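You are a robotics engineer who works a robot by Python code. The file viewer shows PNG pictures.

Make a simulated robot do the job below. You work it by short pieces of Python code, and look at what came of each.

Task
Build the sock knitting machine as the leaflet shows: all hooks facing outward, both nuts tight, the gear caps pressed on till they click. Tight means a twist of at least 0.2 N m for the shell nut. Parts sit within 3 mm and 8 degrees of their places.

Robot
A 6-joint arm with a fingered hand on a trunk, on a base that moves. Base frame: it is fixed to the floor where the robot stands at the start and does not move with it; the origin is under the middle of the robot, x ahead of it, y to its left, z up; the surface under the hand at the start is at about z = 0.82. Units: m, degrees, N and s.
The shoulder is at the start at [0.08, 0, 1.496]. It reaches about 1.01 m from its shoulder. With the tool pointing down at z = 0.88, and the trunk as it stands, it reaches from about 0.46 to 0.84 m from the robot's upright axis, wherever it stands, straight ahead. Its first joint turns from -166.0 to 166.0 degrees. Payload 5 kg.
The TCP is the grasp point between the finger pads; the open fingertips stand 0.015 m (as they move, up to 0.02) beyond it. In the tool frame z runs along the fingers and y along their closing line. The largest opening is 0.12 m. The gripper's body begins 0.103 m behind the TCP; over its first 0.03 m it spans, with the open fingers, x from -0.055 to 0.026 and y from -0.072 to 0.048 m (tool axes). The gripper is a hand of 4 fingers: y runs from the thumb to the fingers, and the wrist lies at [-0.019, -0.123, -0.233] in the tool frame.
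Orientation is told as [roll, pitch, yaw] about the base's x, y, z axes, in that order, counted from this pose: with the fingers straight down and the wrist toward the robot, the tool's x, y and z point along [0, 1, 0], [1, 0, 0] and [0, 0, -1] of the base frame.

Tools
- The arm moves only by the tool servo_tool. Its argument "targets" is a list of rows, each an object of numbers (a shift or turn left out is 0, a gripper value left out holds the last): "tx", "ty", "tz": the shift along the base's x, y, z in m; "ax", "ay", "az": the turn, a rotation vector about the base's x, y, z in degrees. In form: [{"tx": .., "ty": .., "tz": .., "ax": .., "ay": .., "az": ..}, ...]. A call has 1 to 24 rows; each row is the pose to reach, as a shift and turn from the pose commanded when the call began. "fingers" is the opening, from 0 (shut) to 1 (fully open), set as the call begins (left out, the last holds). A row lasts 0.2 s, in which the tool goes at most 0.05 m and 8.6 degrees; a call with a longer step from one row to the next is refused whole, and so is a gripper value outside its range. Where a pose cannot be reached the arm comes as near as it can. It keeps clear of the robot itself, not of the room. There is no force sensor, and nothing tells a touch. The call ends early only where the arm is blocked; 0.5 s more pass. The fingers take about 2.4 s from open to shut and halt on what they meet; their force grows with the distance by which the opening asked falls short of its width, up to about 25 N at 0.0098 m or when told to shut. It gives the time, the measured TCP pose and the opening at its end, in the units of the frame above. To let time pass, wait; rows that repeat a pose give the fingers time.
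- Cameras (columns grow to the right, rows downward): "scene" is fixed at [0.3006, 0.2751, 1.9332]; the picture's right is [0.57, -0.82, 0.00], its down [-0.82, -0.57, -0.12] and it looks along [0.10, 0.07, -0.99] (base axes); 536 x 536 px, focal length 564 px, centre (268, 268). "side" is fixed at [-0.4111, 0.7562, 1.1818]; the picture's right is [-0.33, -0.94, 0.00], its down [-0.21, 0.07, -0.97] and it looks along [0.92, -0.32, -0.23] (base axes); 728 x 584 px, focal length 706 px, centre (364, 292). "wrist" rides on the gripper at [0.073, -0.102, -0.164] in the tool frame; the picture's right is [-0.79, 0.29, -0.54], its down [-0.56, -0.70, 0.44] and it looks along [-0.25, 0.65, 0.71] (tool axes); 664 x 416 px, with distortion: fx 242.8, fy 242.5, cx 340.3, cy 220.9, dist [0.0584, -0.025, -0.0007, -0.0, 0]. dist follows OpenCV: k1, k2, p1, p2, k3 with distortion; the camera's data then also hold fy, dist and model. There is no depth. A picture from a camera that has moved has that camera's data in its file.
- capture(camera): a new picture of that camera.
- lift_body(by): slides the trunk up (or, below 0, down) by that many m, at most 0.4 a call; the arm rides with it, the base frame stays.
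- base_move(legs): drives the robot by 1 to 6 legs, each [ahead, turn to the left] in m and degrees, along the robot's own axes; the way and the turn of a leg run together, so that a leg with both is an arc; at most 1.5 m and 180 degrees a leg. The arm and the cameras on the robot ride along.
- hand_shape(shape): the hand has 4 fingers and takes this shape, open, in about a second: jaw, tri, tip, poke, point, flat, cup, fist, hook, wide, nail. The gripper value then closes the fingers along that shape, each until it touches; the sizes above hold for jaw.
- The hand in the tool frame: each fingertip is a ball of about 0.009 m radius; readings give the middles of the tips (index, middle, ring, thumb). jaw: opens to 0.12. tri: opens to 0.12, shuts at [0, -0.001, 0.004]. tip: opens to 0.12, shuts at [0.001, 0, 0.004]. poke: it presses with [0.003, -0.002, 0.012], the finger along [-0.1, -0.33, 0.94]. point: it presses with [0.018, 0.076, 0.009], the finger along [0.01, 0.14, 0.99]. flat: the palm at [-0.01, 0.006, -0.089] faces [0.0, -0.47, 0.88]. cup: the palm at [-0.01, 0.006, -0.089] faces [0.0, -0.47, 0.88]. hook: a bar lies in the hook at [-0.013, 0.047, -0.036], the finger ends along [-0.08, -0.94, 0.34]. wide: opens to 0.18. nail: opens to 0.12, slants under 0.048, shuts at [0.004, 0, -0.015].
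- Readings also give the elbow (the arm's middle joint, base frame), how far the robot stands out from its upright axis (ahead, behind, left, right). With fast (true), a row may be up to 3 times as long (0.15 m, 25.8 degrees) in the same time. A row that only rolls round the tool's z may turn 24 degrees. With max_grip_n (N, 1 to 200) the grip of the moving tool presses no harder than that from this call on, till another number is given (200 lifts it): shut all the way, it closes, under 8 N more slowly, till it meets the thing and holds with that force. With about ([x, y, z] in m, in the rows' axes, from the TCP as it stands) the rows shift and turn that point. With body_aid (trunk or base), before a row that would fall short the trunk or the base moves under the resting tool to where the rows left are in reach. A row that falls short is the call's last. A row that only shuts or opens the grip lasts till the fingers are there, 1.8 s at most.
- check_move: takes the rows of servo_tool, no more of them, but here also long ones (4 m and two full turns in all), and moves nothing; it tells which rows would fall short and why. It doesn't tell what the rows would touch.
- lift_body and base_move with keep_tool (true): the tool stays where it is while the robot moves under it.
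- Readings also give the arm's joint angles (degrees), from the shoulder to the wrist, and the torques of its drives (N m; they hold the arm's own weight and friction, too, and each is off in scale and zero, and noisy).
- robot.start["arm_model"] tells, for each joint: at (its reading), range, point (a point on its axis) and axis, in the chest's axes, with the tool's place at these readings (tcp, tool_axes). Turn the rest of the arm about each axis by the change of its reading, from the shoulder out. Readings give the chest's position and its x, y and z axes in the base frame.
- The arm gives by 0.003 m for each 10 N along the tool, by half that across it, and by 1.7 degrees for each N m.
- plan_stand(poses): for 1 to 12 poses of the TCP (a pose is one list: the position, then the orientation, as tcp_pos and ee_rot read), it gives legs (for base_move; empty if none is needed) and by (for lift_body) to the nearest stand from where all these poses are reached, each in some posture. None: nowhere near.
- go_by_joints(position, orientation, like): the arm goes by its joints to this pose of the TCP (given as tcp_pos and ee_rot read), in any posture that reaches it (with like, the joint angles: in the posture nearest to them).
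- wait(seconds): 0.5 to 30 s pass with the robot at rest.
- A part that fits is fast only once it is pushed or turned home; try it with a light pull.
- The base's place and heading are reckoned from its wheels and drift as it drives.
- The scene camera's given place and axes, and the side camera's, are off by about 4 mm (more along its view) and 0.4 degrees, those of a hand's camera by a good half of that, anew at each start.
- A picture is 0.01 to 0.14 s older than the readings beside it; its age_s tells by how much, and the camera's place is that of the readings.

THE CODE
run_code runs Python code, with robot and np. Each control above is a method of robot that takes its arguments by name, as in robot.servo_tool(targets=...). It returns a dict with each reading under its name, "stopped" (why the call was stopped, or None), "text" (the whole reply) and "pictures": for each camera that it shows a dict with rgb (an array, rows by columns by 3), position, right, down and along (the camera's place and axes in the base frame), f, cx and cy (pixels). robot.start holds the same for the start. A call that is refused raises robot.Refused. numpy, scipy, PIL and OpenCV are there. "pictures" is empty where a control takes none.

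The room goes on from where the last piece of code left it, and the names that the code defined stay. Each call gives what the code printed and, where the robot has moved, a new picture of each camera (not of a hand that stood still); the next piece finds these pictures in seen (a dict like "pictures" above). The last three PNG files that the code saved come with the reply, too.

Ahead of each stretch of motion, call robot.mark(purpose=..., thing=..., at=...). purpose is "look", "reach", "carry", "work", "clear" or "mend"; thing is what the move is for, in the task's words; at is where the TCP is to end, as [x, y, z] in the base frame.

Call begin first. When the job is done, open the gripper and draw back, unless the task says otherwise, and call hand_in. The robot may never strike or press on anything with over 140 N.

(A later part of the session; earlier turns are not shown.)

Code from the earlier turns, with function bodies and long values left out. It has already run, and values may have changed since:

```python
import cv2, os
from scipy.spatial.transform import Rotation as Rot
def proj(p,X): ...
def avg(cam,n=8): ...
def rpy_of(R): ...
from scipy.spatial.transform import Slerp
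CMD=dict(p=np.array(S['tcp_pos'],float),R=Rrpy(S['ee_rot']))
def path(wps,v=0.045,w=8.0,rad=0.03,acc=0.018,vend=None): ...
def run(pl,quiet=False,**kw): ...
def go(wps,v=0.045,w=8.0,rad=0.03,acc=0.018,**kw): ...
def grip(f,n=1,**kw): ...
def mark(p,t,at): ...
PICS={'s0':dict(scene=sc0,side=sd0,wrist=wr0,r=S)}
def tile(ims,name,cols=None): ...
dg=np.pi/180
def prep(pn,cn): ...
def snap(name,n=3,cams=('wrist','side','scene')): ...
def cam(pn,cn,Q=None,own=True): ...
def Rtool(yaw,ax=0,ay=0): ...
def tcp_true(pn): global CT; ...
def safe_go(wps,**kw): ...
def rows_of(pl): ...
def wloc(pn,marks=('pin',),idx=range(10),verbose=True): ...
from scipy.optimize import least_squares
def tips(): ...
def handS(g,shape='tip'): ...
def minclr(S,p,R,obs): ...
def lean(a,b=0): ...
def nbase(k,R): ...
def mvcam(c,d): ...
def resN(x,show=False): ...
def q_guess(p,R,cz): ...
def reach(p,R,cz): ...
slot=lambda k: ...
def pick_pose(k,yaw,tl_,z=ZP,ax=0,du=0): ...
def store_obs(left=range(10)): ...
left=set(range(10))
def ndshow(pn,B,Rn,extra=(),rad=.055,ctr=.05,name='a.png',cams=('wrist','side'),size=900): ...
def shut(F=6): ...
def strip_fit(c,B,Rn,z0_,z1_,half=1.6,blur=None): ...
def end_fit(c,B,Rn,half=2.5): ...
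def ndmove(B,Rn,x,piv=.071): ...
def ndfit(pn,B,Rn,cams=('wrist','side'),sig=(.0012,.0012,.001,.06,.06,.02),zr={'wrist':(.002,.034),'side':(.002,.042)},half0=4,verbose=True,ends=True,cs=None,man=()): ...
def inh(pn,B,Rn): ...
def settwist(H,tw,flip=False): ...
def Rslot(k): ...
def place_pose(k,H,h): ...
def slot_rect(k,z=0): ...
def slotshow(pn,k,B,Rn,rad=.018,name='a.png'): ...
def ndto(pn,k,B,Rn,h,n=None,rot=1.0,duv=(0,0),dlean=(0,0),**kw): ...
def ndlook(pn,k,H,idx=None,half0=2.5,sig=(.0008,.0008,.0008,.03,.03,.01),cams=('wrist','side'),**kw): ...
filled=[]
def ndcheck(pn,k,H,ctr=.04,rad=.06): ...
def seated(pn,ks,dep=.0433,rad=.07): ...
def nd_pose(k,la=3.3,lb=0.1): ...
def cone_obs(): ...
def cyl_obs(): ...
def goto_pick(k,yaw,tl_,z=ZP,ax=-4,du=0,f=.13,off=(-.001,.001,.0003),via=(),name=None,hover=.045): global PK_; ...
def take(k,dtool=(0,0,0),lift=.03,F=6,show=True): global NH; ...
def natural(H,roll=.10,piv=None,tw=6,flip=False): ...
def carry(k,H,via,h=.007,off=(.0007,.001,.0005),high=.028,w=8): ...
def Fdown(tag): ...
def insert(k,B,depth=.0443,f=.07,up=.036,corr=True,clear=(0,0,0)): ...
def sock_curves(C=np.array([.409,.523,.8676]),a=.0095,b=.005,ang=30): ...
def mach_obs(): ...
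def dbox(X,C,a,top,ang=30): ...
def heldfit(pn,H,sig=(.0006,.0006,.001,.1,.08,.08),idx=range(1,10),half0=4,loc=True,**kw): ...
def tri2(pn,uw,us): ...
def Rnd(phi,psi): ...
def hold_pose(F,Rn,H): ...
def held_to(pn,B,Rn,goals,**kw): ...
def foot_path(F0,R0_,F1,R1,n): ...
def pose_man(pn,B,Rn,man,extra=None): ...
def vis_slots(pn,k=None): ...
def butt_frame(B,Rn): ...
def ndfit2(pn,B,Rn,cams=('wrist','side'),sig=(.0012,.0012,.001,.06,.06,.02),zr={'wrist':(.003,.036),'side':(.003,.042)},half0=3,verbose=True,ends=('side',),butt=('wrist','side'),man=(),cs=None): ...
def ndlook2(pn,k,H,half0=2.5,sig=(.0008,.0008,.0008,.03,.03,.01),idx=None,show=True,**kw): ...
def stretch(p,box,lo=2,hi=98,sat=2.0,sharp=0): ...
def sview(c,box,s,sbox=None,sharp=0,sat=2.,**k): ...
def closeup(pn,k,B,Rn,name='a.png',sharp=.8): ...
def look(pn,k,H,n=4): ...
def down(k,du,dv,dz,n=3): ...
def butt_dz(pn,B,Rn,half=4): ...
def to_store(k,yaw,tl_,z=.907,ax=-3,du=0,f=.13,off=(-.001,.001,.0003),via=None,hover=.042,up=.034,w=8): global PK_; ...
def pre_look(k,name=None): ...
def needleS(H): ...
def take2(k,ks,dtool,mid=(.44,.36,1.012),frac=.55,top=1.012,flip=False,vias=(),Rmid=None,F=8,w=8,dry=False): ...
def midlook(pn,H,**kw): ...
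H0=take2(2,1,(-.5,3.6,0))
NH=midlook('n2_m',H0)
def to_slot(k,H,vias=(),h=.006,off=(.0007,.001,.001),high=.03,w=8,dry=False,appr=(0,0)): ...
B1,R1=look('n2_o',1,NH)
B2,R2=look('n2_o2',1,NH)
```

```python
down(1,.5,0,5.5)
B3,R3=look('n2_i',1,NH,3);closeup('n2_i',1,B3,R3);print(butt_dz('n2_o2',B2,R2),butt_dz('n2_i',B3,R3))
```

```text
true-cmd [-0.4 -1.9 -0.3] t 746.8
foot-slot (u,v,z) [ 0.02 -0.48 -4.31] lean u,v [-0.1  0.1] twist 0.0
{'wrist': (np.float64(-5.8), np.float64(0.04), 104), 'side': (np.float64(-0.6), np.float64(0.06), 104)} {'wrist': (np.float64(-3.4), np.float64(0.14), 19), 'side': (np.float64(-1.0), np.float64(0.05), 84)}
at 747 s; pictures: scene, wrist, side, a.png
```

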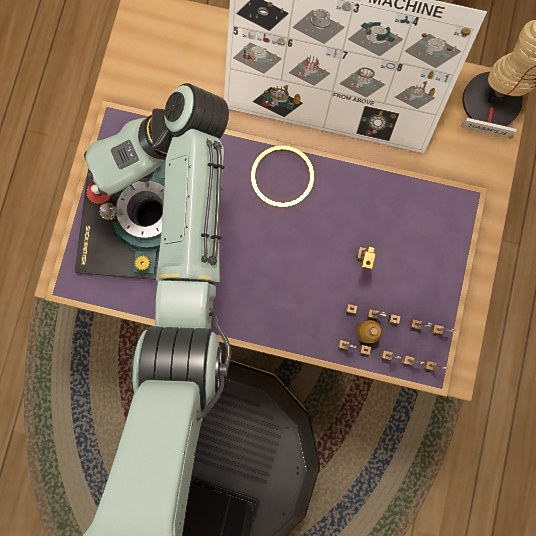

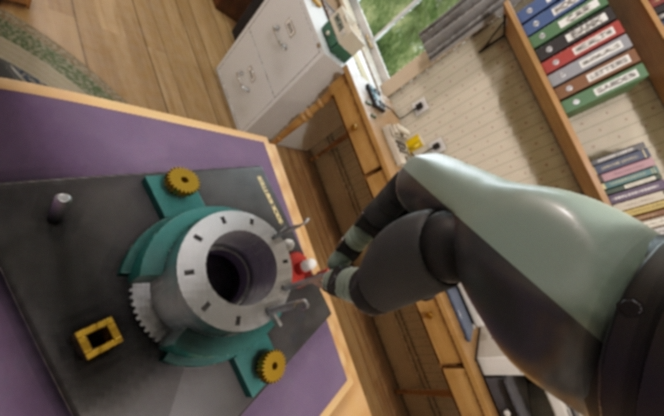

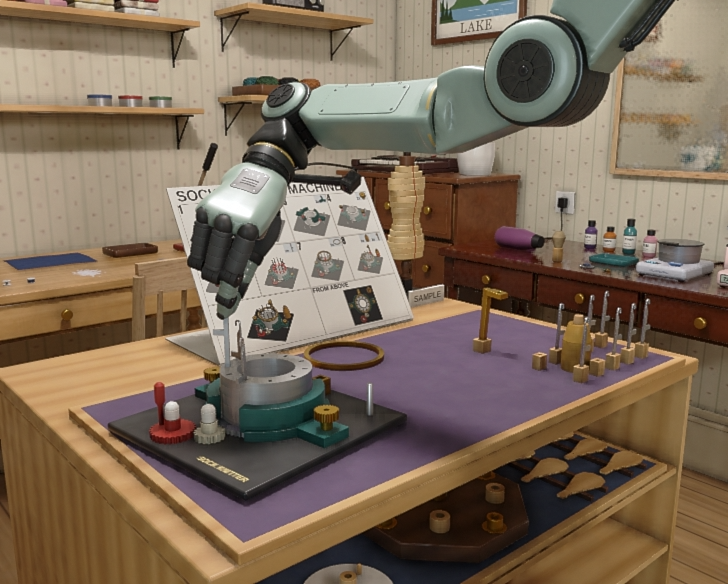

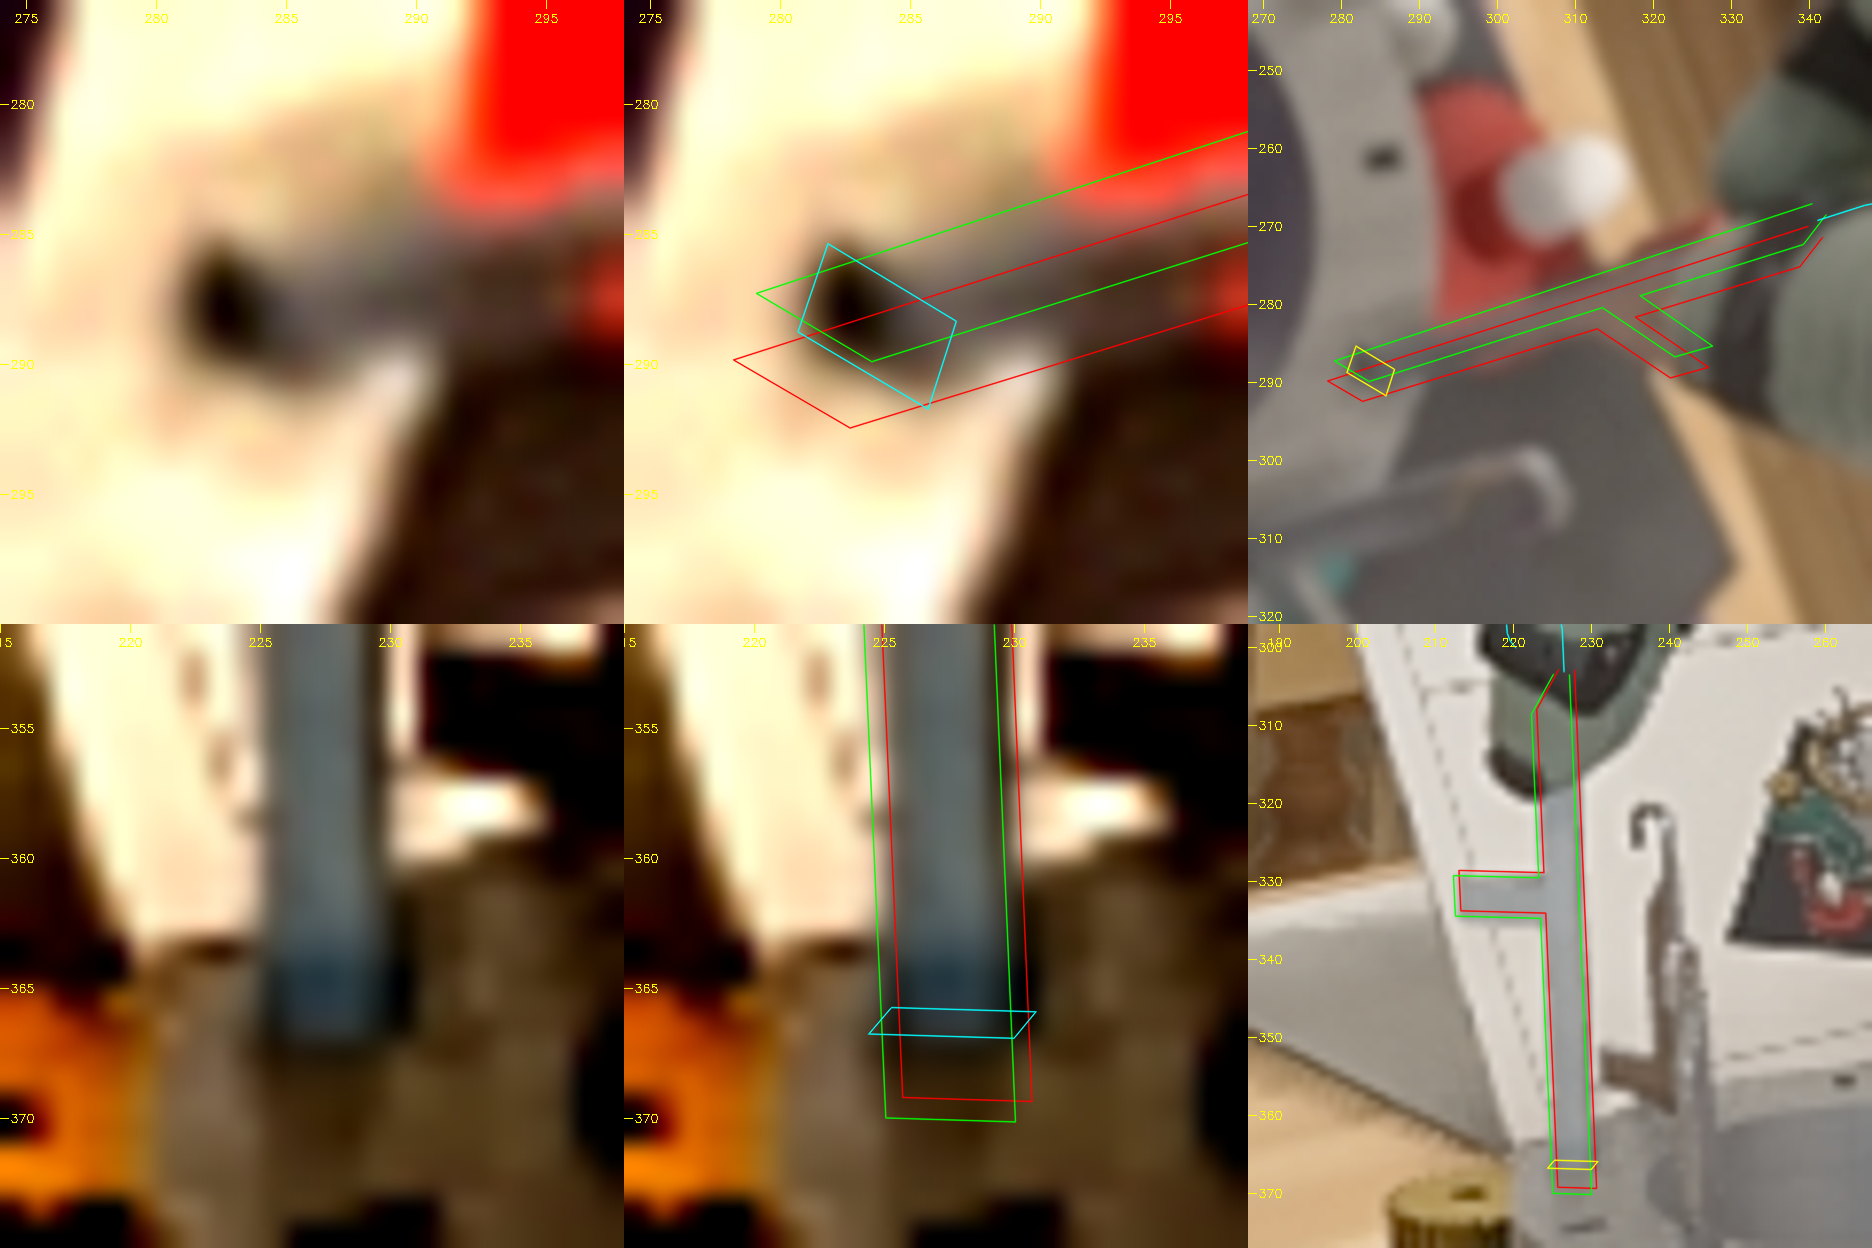

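```python
def finish(k,B,H,depth=.026,f=.07,need=3,name=None):
    e=(B-slot(k));ob=cyl_obs();ob.pop('cyl')
    for d in np.arange(depth,.011,-.001):
        p=CMD['p']+[-e[0]*.7,-e[1]*.7,-e[2]-d];c=minclr(handS(19+f*120+2),p,CMD['R'],ob)
        if c[1]>=need: break
    print('depth',round(d*1e3),c);mark('carry','needle',p);go([(p,None,.011)],quiet=True)
    pn='s%d_d'%k;B4,R4=look(pn,k,H,2);dz=butt_dz(pn,B4,R4,6);print(np.round((B4-slot(k))@Rslot(k)*1e3,1),dz);ndshow(pn,B4,R4,name='b.png',size=700)
    return dz
def release(k,f=.07):
    mark('clear','needle',CMD['p']+[0,0,.034]);grip(f,1,quiet=True);filled.append(k);seated('s%d_done'%k,filled)
dz=finish(1,B3,NH)
if abs(dz['side'][0])<2.5 and dz['side'][1]<.2: release(1)
```

```text
depth 16 ('h0', 3)
true-cmd [ 0.2 -1.8 -0.1] t 747.7
[  0.4  -0.5 -15.8] {'wrist': (np.float64(0.8), np.float64(0.1), 20), 'side': (np.float64(-0.5), np.float64(0.08), 78)}
at 749 s; pictures: scene, wrist, side, b.png, a.png
```

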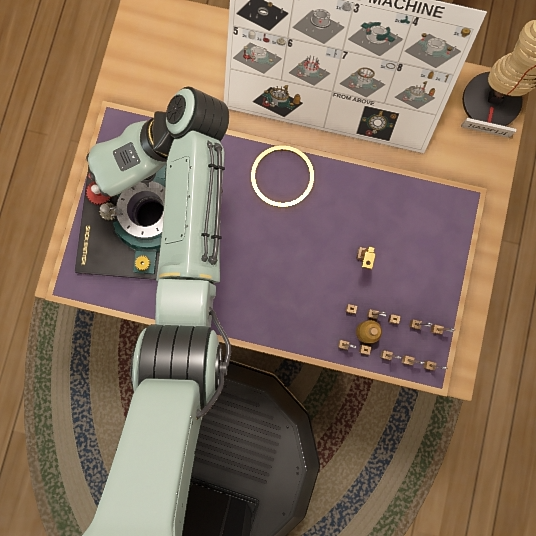

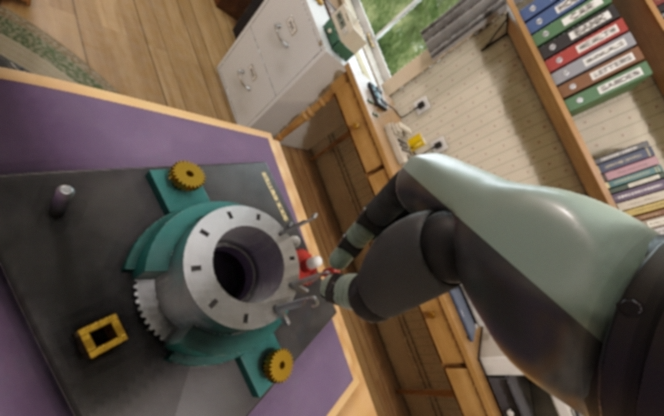

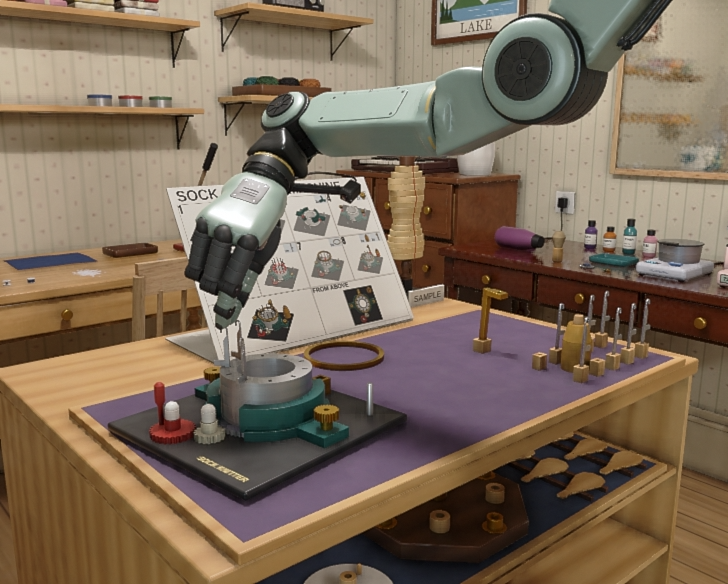

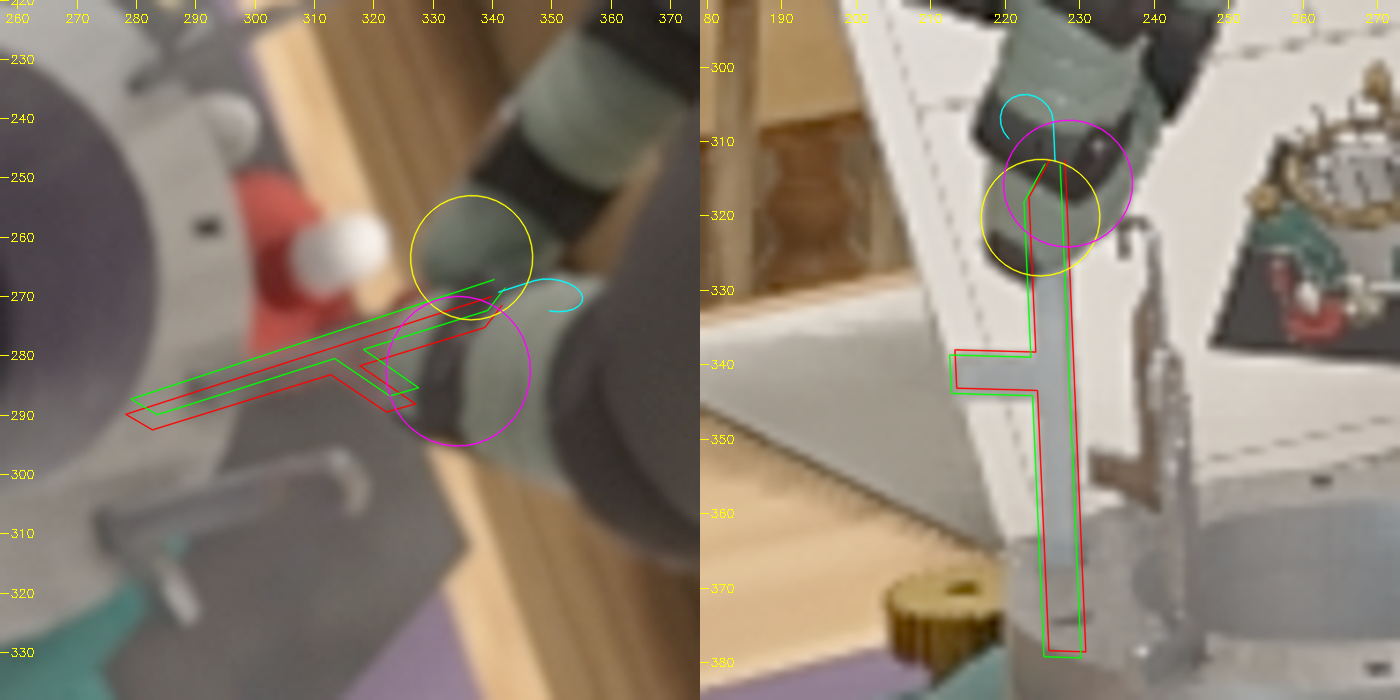

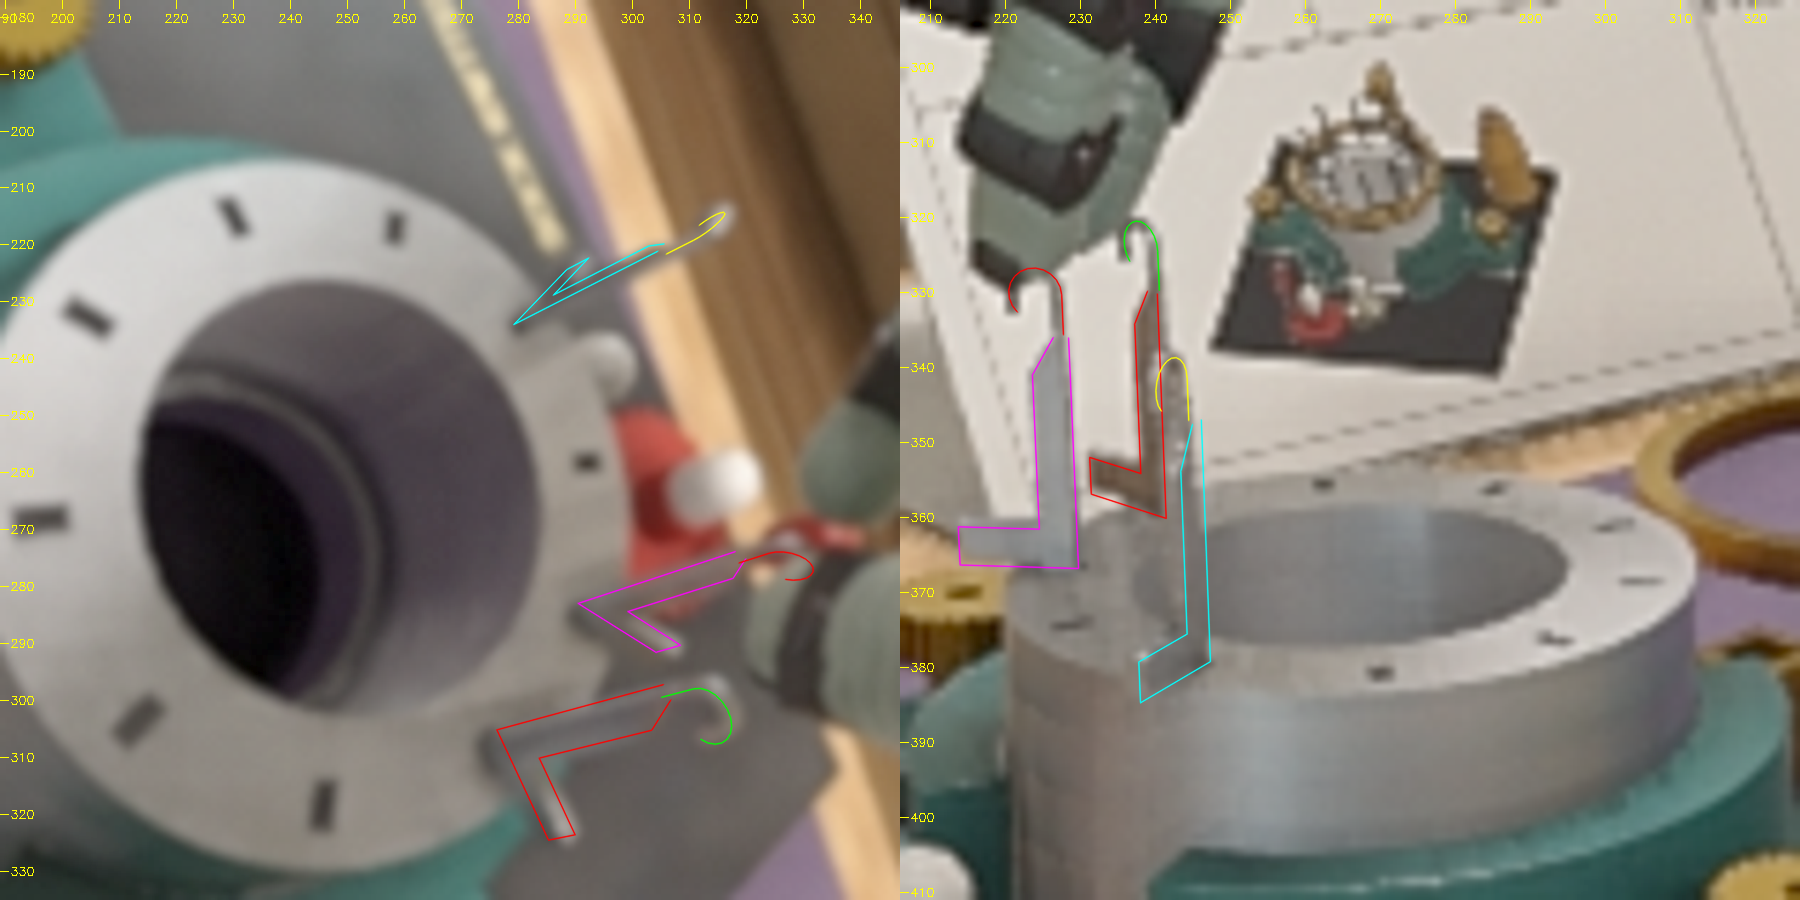

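```python
wps,tg=to_store(5,17,0,via=[(np.array([.43,.45,1.005]),Rtool(95,-4,-9)),(np.array([.42,.27,.995]),Rtool(42,-3,-3))],up=.022,off=(.0005,.0018,.0003))
mark('reach','needle',tg);safe_go(wps,rad=.03,fingers=.13,max_grip_n=20);tips();pre_look(5)
```

```text
23 rows; least clearance [('cone2', 18), ('cone2', 22)] start [('h0', 13), ('h0', 20), ('h0', 30)] end ('cone2', 18)
t 754.1 tcp [0.3737, 0.1498, 0.91] [-0.1, -2.8, 16.5] err mm [-0.2 -1.2 -1.9] deg [-0.15  0.16 -0.51] w 0.0165 stop None
   q [42.1, -14.4, 0.0, 108.1, 27.8, -64.5, -46.8] tq [-0.8, 5.58, 1.26, 10.72, 0.97, 0.91, 0.1] chest [-0.0791, 0.1866, 1.5578]
t 754.1 gap 34.2 w 0.0165 [[1.4, 17.0, 5.1], [0.0, -17.1, 3.2]]
tips in needle frame [[1.5, 16.5, 73.9], [-0.2, -17.6, 73.9]]
at 754 s; pictures: scene, wrist, side, a.png
```

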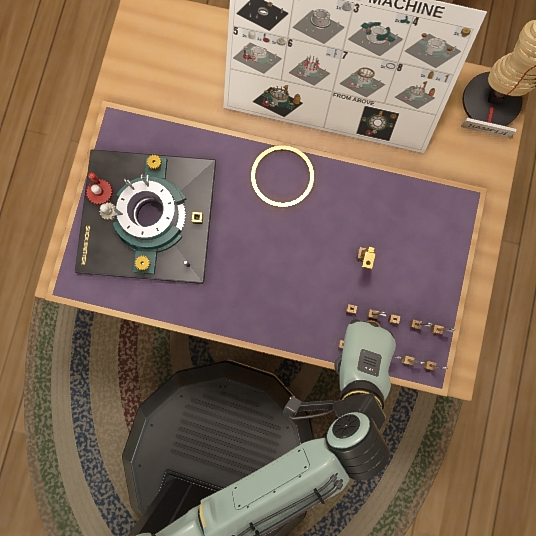

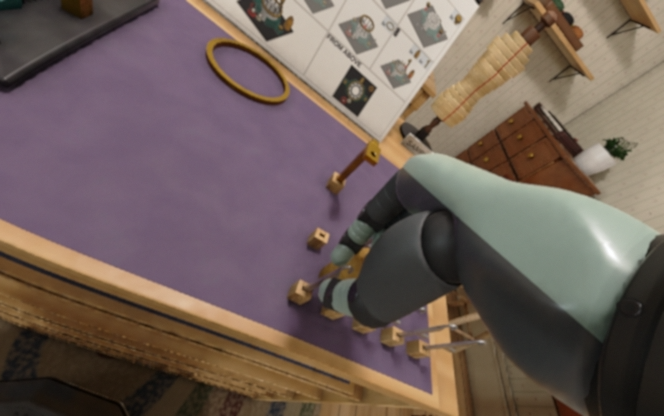

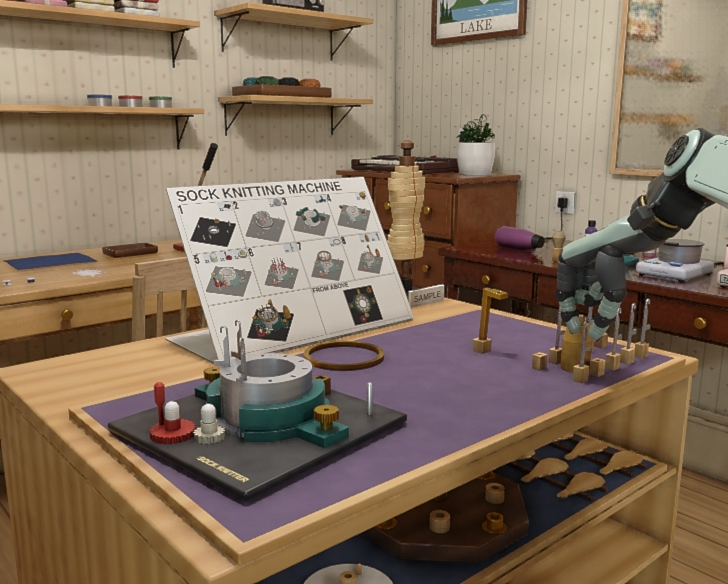

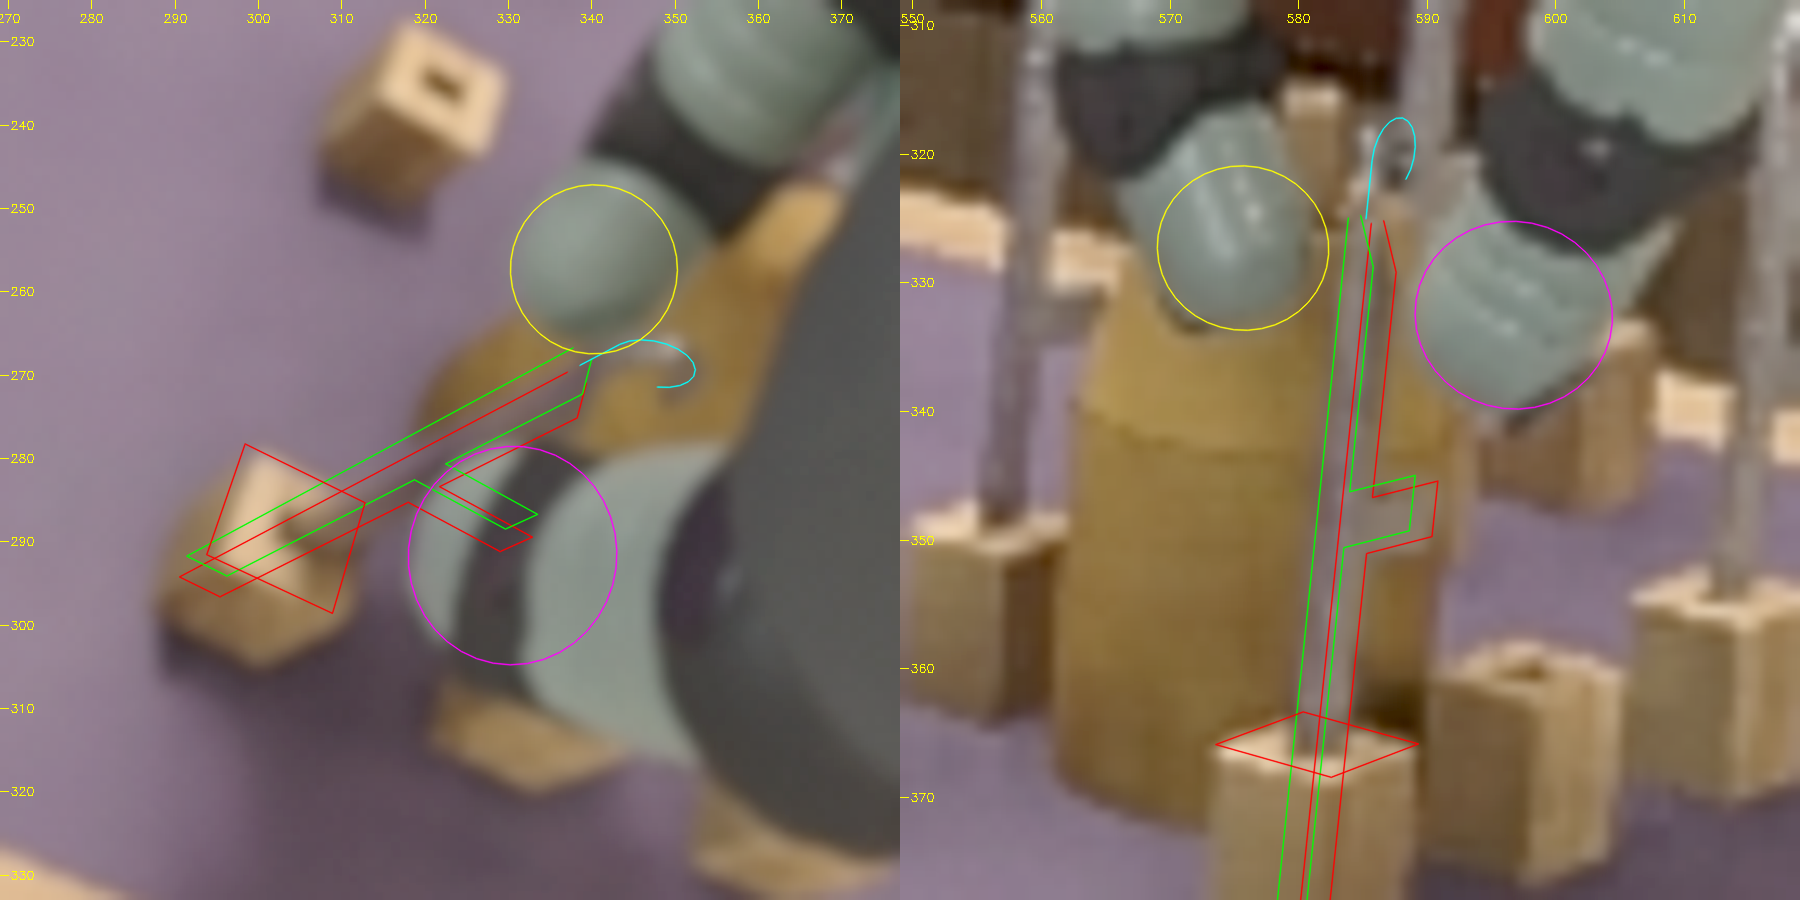

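```python
p1=CMD['p']+nd_pose(5)[1][:,2]*.03
H0=take2(5,7,(0,0,0),mid=(.425,.40,1.0),frac=.7,vias=[(p1+[.012,.05,.04],CMD['R'],.03),(np.array([.43,.29,1.0]),Rtool(13,-3,-1))])
NH=midlook('n5_m',H0)
```

```text
12 rows [('cone', 20), ('cone2', 24), ('cone2', 24)] place rpy [-3. -3.  6.] [29.82  0.51]
t 755.4 gap 18.1 w 0.0006 [[2.5, 7.8, 5.3], [-0.1, -10.0, 3.7]]
t 758.3 tcp [0.4252, 0.3986, 0.9993] [-2.1, -2.7, 9.1] err mm [ 0.2 -1.4 -0.7] deg [ 0.17  0.17 -0.37] w 0.0001 stop None
   q [-10.3, -4.9, 0.0, 114.7, -14.1, -72.5, 17.7] tq [-0.2, 9.73, 1.04, 11.23, -0.42, 1.3, 0.11] chest [-0.0792, 0.1868, 1.5578]
fit [-0.7 -0.8  1.8] [-0.5  0.5 -0.2] w6:0.2 w15:-0.4 w23:-0.0 w31:0.0 s6:-0.1 s15:-0.1 s23:1.5 | butt w:-0.1 s:0.1 | end s:-0.4 | foot sd [1.46 1.79 0.67]
in hand: foot [  6.4 -11.3  76. ] axis [-0.067  0.119 -0.991] hook [-0.992  0.096  0.079]
at 758 s; pictures: scene, wrist, side, a.png
```

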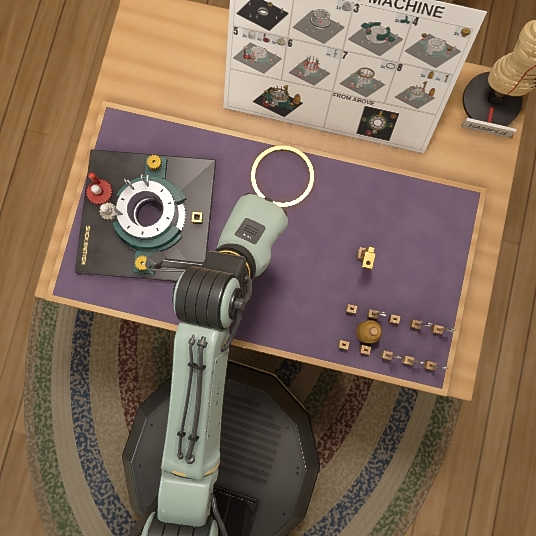

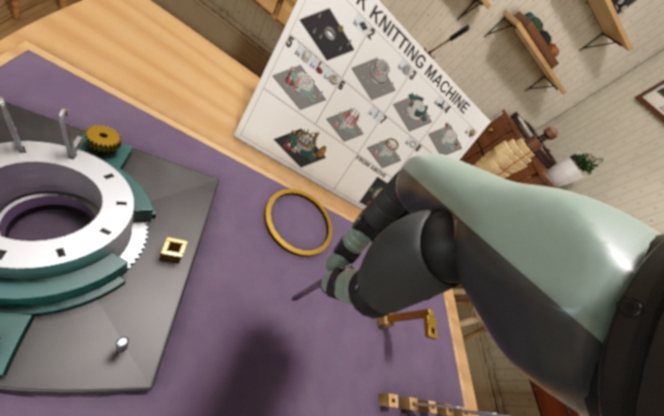

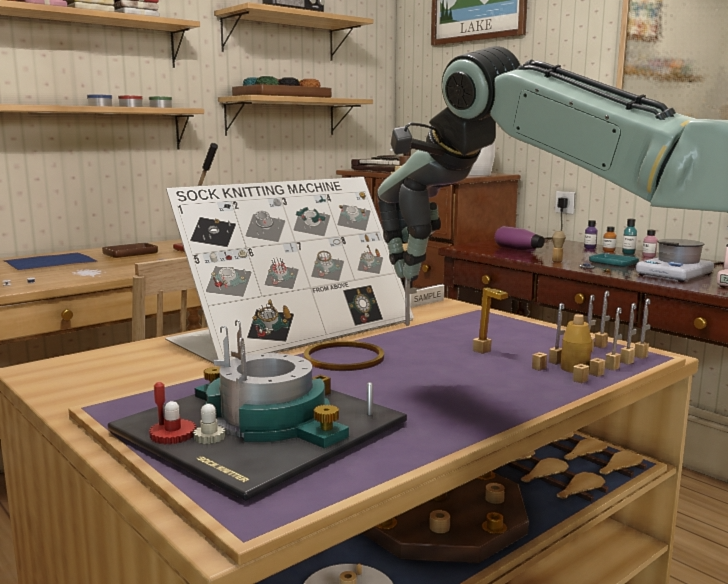

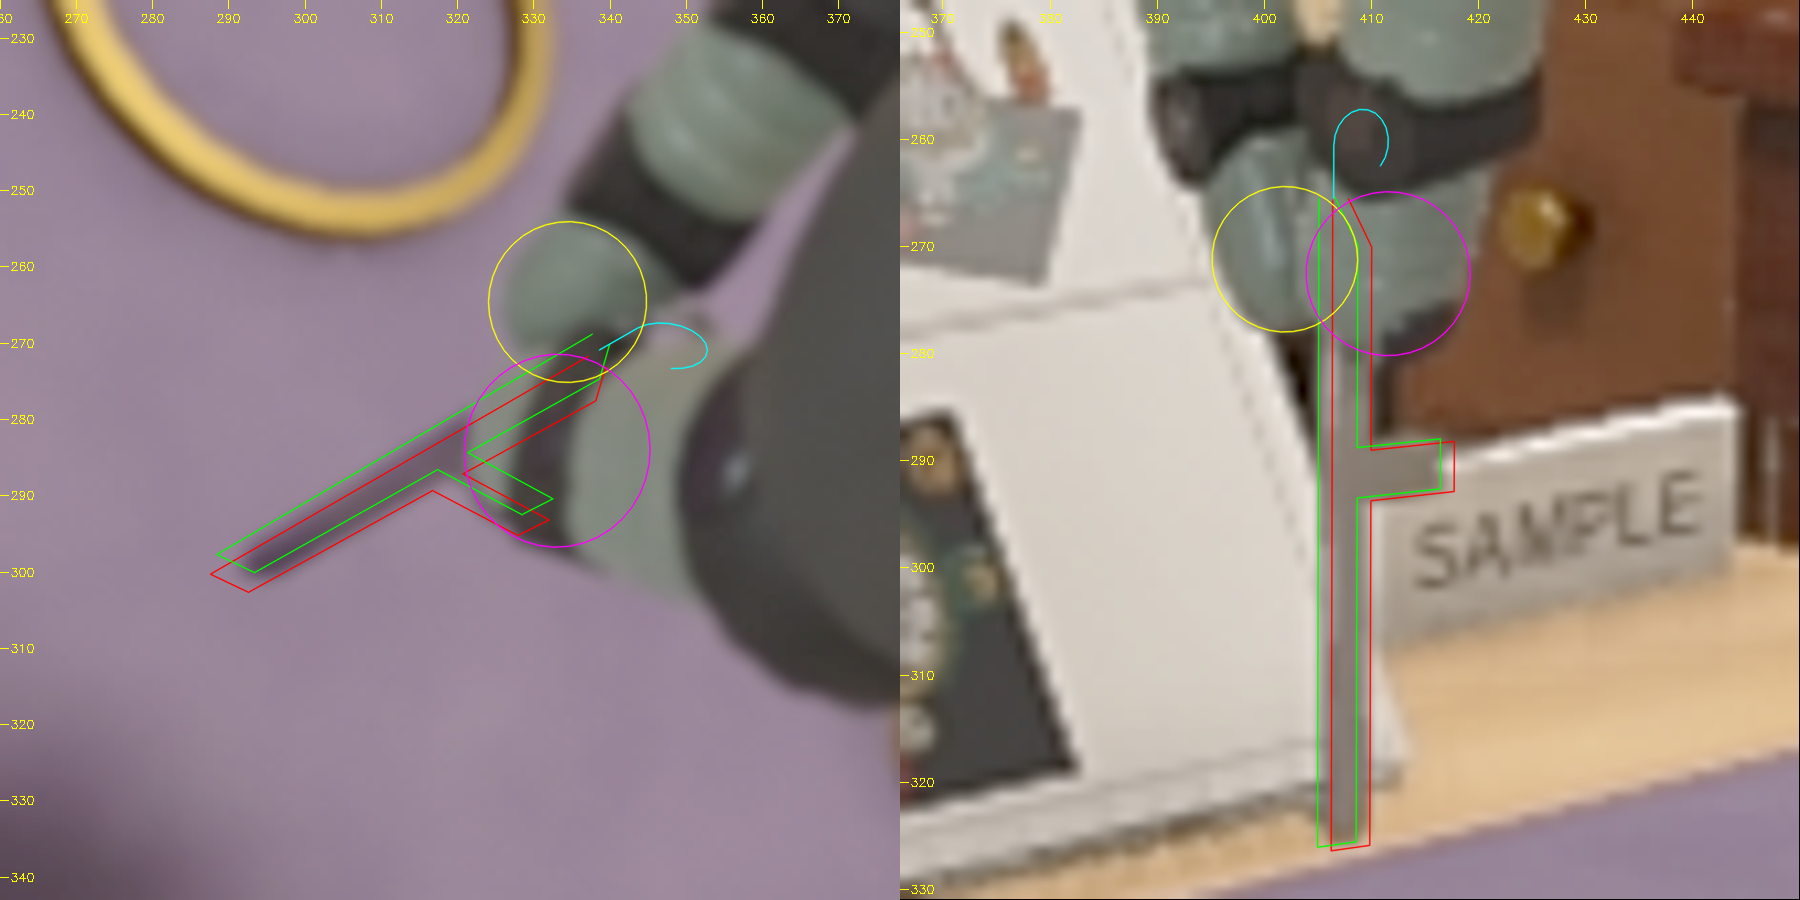

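```python
from scipy.ndimage import gaussian_filter
CHU,CHZ,HT_=.0011,.002,.00135
def nd_faces(B,Rn,c,ztop=.0748,butt=True):
    hw=.003;prof=[(-hw,ztop),(-hw,CHZ),(-hw+CHU,0),(hw-CHU,0),(hw,CHZ)]+([(hw,.0433),(.016,.0433),(.016,.0496),(hw,.0496)] if butt else [])+[(hw,ztop)]
    cl=(c['position']-B)@Rn;sv=np.sign(cl[1]);W=lambda L:proj(c,B+np.array(L)@Rn.T)
    main=[W([(u,sv*HT_,z) for u,z in prof])];edge=[];top=[]
    for (u0,z0),(u1,z1) in zip(prof[:-1],prof[1:]):
        n=np.array([z1-z0,0,-(u1-u0)])
        if n@(cl-[u0,0,z0])>0: (top if n[2]>abs(n[0]) else edge).append(W([(u0,-HT_,z0),(u0,HT_,z0),(u1,HT_,z1),(u1,-HT_,z1)]))
    return main,edge,top
def cover(polys,box,ss=8):
    x0,y0,x1,y1=box;m=np.zeros(((y1-y0)*ss,(x1-x0)*ss),np.uint8)
    for P in polys: cv2.fillPoly(m,[np.round(((P-[x0,y0])*ss-.5)*64).astype(np.int32)],255,cv2.LINE_8,6)
    return m
def cover2(polys,box,ss=4):
    """signed-distance antialiased cover, smooth in the pose"""
    x0,y0,x1,y1=box;X,Y=np.meshgrid(x0+(np.arange((x1-x0)*ss)+.5)/ss,y0+(np.arange((y1-y0)*ss)+.5)/ss);o=np.zeros(X.shape)
    for P in polys:
        d=np.full(X.shape,1e9);ins=np.zeros(X.shape,bool)
        for a,b in zip(P,np.roll(P,-1,0)):
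            e=b-a;t=np.clip(((X-a[0])*e[0]+(Y-a[1])*e[1])/max(e@e,1e-12),0,1);d=np.minimum(d,np.hypot(X-a[0]-t*e[0],Y-a[1]-t*e[1]))
            if abs(e[1])>1e-9: ins^=((a[1]>Y)!=(b[1]>Y))&(X<a[0]+(Y-a[1])*e[0]/e[1])
        o+=np.clip(.5+np.where(ins,d,-d)*ss,0,1)
    return np.minimum(o,1).reshape(y1-y0,ss,x1-x0,ss).mean((1,3))
class RV:
    def __init__(s,c,B,Rn,z0,z1,bg=None,blur=1.,pad=4.5,wt=1.,butt=False):
        s.c,s.blur,s.wt,s.z0,s.z1,s.butt=c,blur,wt,z0,z1,butt;P=proj(c,B+np.array([(u,0,z) for u in((-.003,.016) if butt else(-.003,.003)) for z in(z0,z1)])@Rn.T)
        s.box=tuple(int(v) for v in np.r_[np.floor(P.min(0)-pad-4),np.ceil(P.max(0)+pad+4)]);x0,y0,x1,y1=s.box
        X,Y=np.meshgrid(np.arange(x0,x1)+.5,np.arange(y0,y1)+.5);a,b=proj(c,B+Rn[:,2]*z0),proj(c,B+Rn[:,2]*z1);L=np.linalg.norm(b-a);t=(b-a)/L
        s.T=((X-a[0])*t[0]+(Y-a[1])*t[1])/L;s.N=(-(X-a[0])*t[1]+(Y-a[1])*t[0])/8
        al=cover2(sum(nd_faces(B,Rn,c,butt=butt),[]),s.box)>.3;dist=cv2.distanceTransform((~al).astype(np.uint8),cv2.DIST_L2,5)
        s.m=(dist<pad)&(s.T<1)&((s.T>0)|(z0==0));f=c['f32'] if 'f32' in c else c['rgb'].astype(np.float32);s.I=f[y0:y1,x0:x1].astype(float)
        s.bg=None if bg is None else bg['f32'][y0:y1,x0:x1].astype(float);s.sd=None
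    def model(s,B,Rn):
        fc=[gaussian_filter(cover2(f,s.box),s.blur,mode='nearest') for f in nd_faces(B,Rn,s.c,butt=s.butt) if len(f)];a=np.minimum(sum(fc),1);T,N=s.T,s.N;out=np.zeros_like(s.I)
        fg=[g*w for g in fc[:2] for w in(1,T-.5)]+fc[2:]
        for ch in range(3):
            bgb=[np.ones_like(T),T,N,T*T,N*N,T*N] if s.bg is None else [s.bg[...,ch]/150*w for w in(1,T,N,T*T)]
            A=np.stack(fg+[(1-a)*b for b in bgb],-1);Am=A[s.m];reg=np.zeros((1,A.shape[-1]))
            if len(fc)>1: reg[0,0]=.3;reg[0,2]=-.3
            reg=np.vstack([reg,np.eye(A.shape[-1])[[1,3] if len(fc)>1 else[1]]*.3])
            co=np.linalg.lstsq(np.vstack([Am,reg]),np.r_[s.I[...,ch][s.m],np.zeros(len(reg))],rcond=None)[0];out[...,ch]=A@co
        return out
    def res(s,B,Rn): return (s.model(B,Rn)-s.I)[s.m].ravel()
def rcfit(mk,B,Rn,sig=(.001,.001,.001,.05,.05,.02),its=2,verbose=True,name=None,ref=None):
    sig=np.array(sig);x=np.zeros(6)
    for it in range(its):
        V=mk(*ndmove(B,Rn,x));sd=[max(1.2,np.std(v.res(*ndmove(B,Rn,x))))*5/v.wt for v in V]
        s=least_squares(lambda y:np.concatenate([v.res(*ndmove(B,Rn,y*1e-3))/d for v,d in zip(V,sd)]+[y*1e-3/sig]),x*1e3,x_scale=[.3,.3,.3,5,5,20],diff_step=None,max_nfev=25,xtol=1e-3,ftol=1e-4);x=s.x*1e-3
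    B2,R2=ndmove(B,Rn,x);C=np.linalg.inv(s.jac.T@s.jac)*1e-6;Jf=np.array([(ndmove(B,Rn,x+np.eye(6)[i]*1e-5)[0]-B2)@Rn/1e-5 for i in range(6)]).T
    if verbose: print('rc',np.round(x[:3]*1e3,1),np.round(x[3:]/dg,1),'foot moved',np.round((B2-B)@Rn*1e3,2),'sd',np.round(np.sqrt(np.diag(Jf@C@Jf.T))*1e3,2),'rms',[round(float(np.std(v.res(B2,R2))),1) for v in V])
    if name:
        ims=[]
        for v in V:
            M=v.model(B2,R2);lo,hi=np.percentile(v.I[v.m],[1,99]);f=lambda a:cv2.resize(np.clip((a-lo)/(hi-lo)*230+10,0,255).astype(np.uint8),None,fx=9,fy=9,interpolation=cv2.INTER_NEAREST)
            ims+=[f(v.I),f(np.where(v.m[...,None],M,v.I))]
        tile(ims,name,4)
    return B2,R2
import time as _t
for pn,H in(('n2_m',PICS and (np.array([.0203,-.0073,.0755]),None)),('n5_m',NH)):
    if H[1] is None:
        z=np.array([-.268,.117,-.956]);z/=np.linalg.norm(z);H=settwist((H[0],np.c_[z,z,z]),6)
    p,R=tcp_true(pn);t0=_t.time()
    for bl in(.8,1.,1.2,1.4):
        B_,R_=rcfit(lambda B,Rn:[RV(cam(pn,'wrist'),B,Rn,0,.02 if pn=='n2_m' else .032,blur=bl)],p+R@H[0],R@H[1],name='a.png' if pn=='n2_m' else 'b.png');print(pn,bl,np.round(proj(cam(pn,'wrist'),B_),2))
    print(_t.time()-t0)
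```

```text
rc [ 0.7 -0.6 -0.5] [0.7 0.4 1.6] foot moved [ 0.18  0.32 -0.54] sd [0.62 0.53 0.96] rms [1.6]
n2_m 0.8 [280.79 289.81]
rc [ 0.8 -0.7 -0.5] [0.7 0.6 1.4] foot moved [ 0.05  0.21 -0.47] sd [0.62 0.53 0.96] rms [1.4]
n2_m 1.0 [280.7  289.84]
rc [ 0.7 -0.8 -0.3] [0.7 0.6 1. ] foot moved [-0.1   0.06 -0.33] sd [0.63 0.54 0.97] rms [1.6]
n2_m 1.2 [280.63 289.88]
rc [ 0.7 -0.8 -0.2] [0.6 0.8 0.5] foot moved [-0.32 -0.05 -0.2 ] sd [0.64 0.56 0.97] rms [1.8]
n2_m 1.4 [280.51 289.85]
3.9016547203063965
rc [ 0.1  0.8 -0.1] [ 1.3 -2.1  1.5] foot moved [ 2.6   2.37 -0.04] sd [0.44 0.49 0.96] rms [1.6]
n5_m 0.8 [293.29 299.05]
rc [ 0.1  0.7 -0. ] [ 1.3 -2.   1.3] foot moved [2.5  2.32 0.02] sd [0.44 0.49 0.96] rms [1.5]
n5_m 1.0 [293.22 299.04]
rc [0.1 0.6 0. ] [ 1.3 -1.9  1. ] foot moved [2.4  2.29 0.08] sd [0.44 0.49 0.96] rms [1.7]
n5_m 1.2 [293.16 299.02]
rc [0.1 0.4 0.1] [ 1.5 -1.7  0.8] foot moved [2.26 2.26 0.11] sd [0.45 0.5  0.96] rms [2.0]
n5_m 1.4 [293.05 298.97]
3.091092348098755
at 758 s; pictures: a.png, b.png
```

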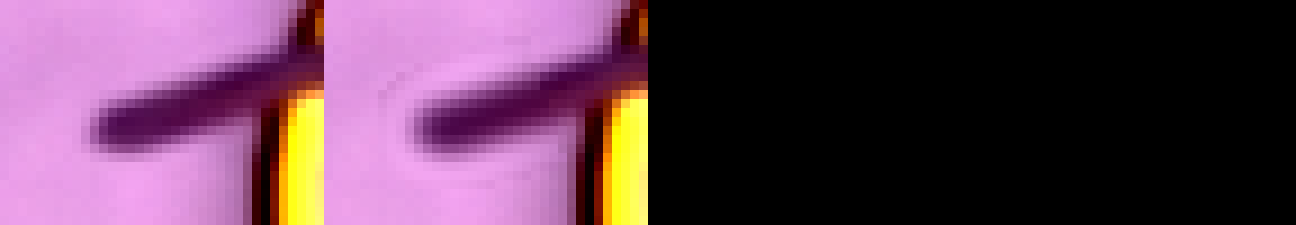

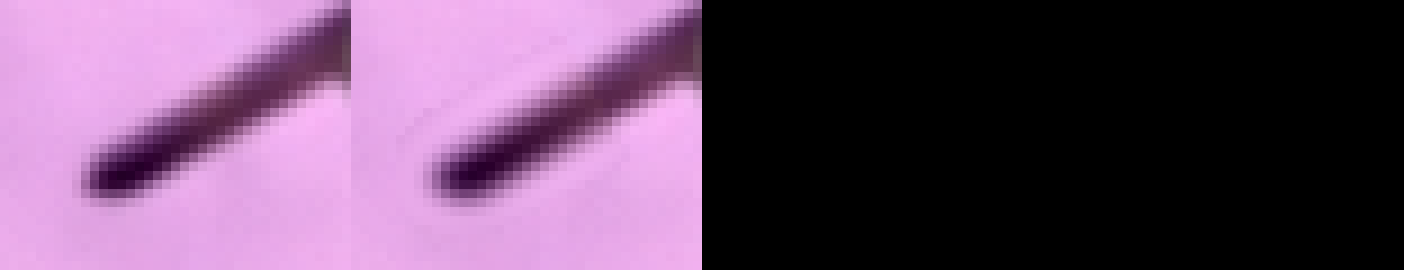

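```python
def side_bg(pn): return PICS[pn]['side']
def midfit(pn,H,bgpn,zw=.032,loc=True,sig=(.0015,.0015,.0015,.06,.06,.02)):
    if loc:
        v=vis_slots(pn)
        if len(v)>=2: wloc(pn,(),idx=v,verbose=False)
    p,R=tcp_true(pn);cw,cs_=cam(pn,'wrist'),cam(pn,'side')
    B,Rn=rcfit(lambda B,Rn:[RV(cw,B,Rn,0,zw)],p+R@H[0],R@H[1],sig=sig,its=3,verbose=False)
    B,Rn=rcfit(lambda B,Rn:[RV(cw,B,Rn,0,zw),RV(cs_,B,Rn,0,.056,bg=side_bg(bgpn),blur=.45,pad=3,butt=True,wt=.6)],B,Rn,sig=sig,name='b.png')
    ndshow(pn,B,Rn);return inh(pn,B,Rn)
def hoverfit(pn,k,H,midpn,bgpn,zw=.032,z0=0,z1=.056,butt=True,own=None):
    p,R=tcp_true(pn);cw=dict(cam(pn,'wrist'));cw['f32']=PICS[midpn]['wrist']['f32'];cs_=cam(pn,'side')
    B,Rn=rcfit(lambda B,Rn:[RV(cw,B,Rn,0,zw),RV(cs_,B,Rn,z0,z1,bg=side_bg(bgpn),blur=.45,pad=3,butt=butt,wt=.8)],p+R@H[0],R@H[1],sig=(.001,.001,.001,.03,.03,.02),name='b.png')
    H1=inh(pn,B,Rn);closeup(pn,k,B,Rn);return B,Rn,H1
NH=midfit('n5_m',NH,'n5_pre')
```

```text
rc [-0.1  0.1 -0.2] [-0.  -0.2  1.4] foot moved [ 0.14  0.1  -0.22] sd [0.26 0.27 0.56] rms [1.5, 12.8]
in hand: foot [ 4.  -8.6 77. ] axis [-0.035  0.098 -0.995] hook [-0.987  0.15   0.05 ]
at 758 s; pictures: b.png, a.png
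```

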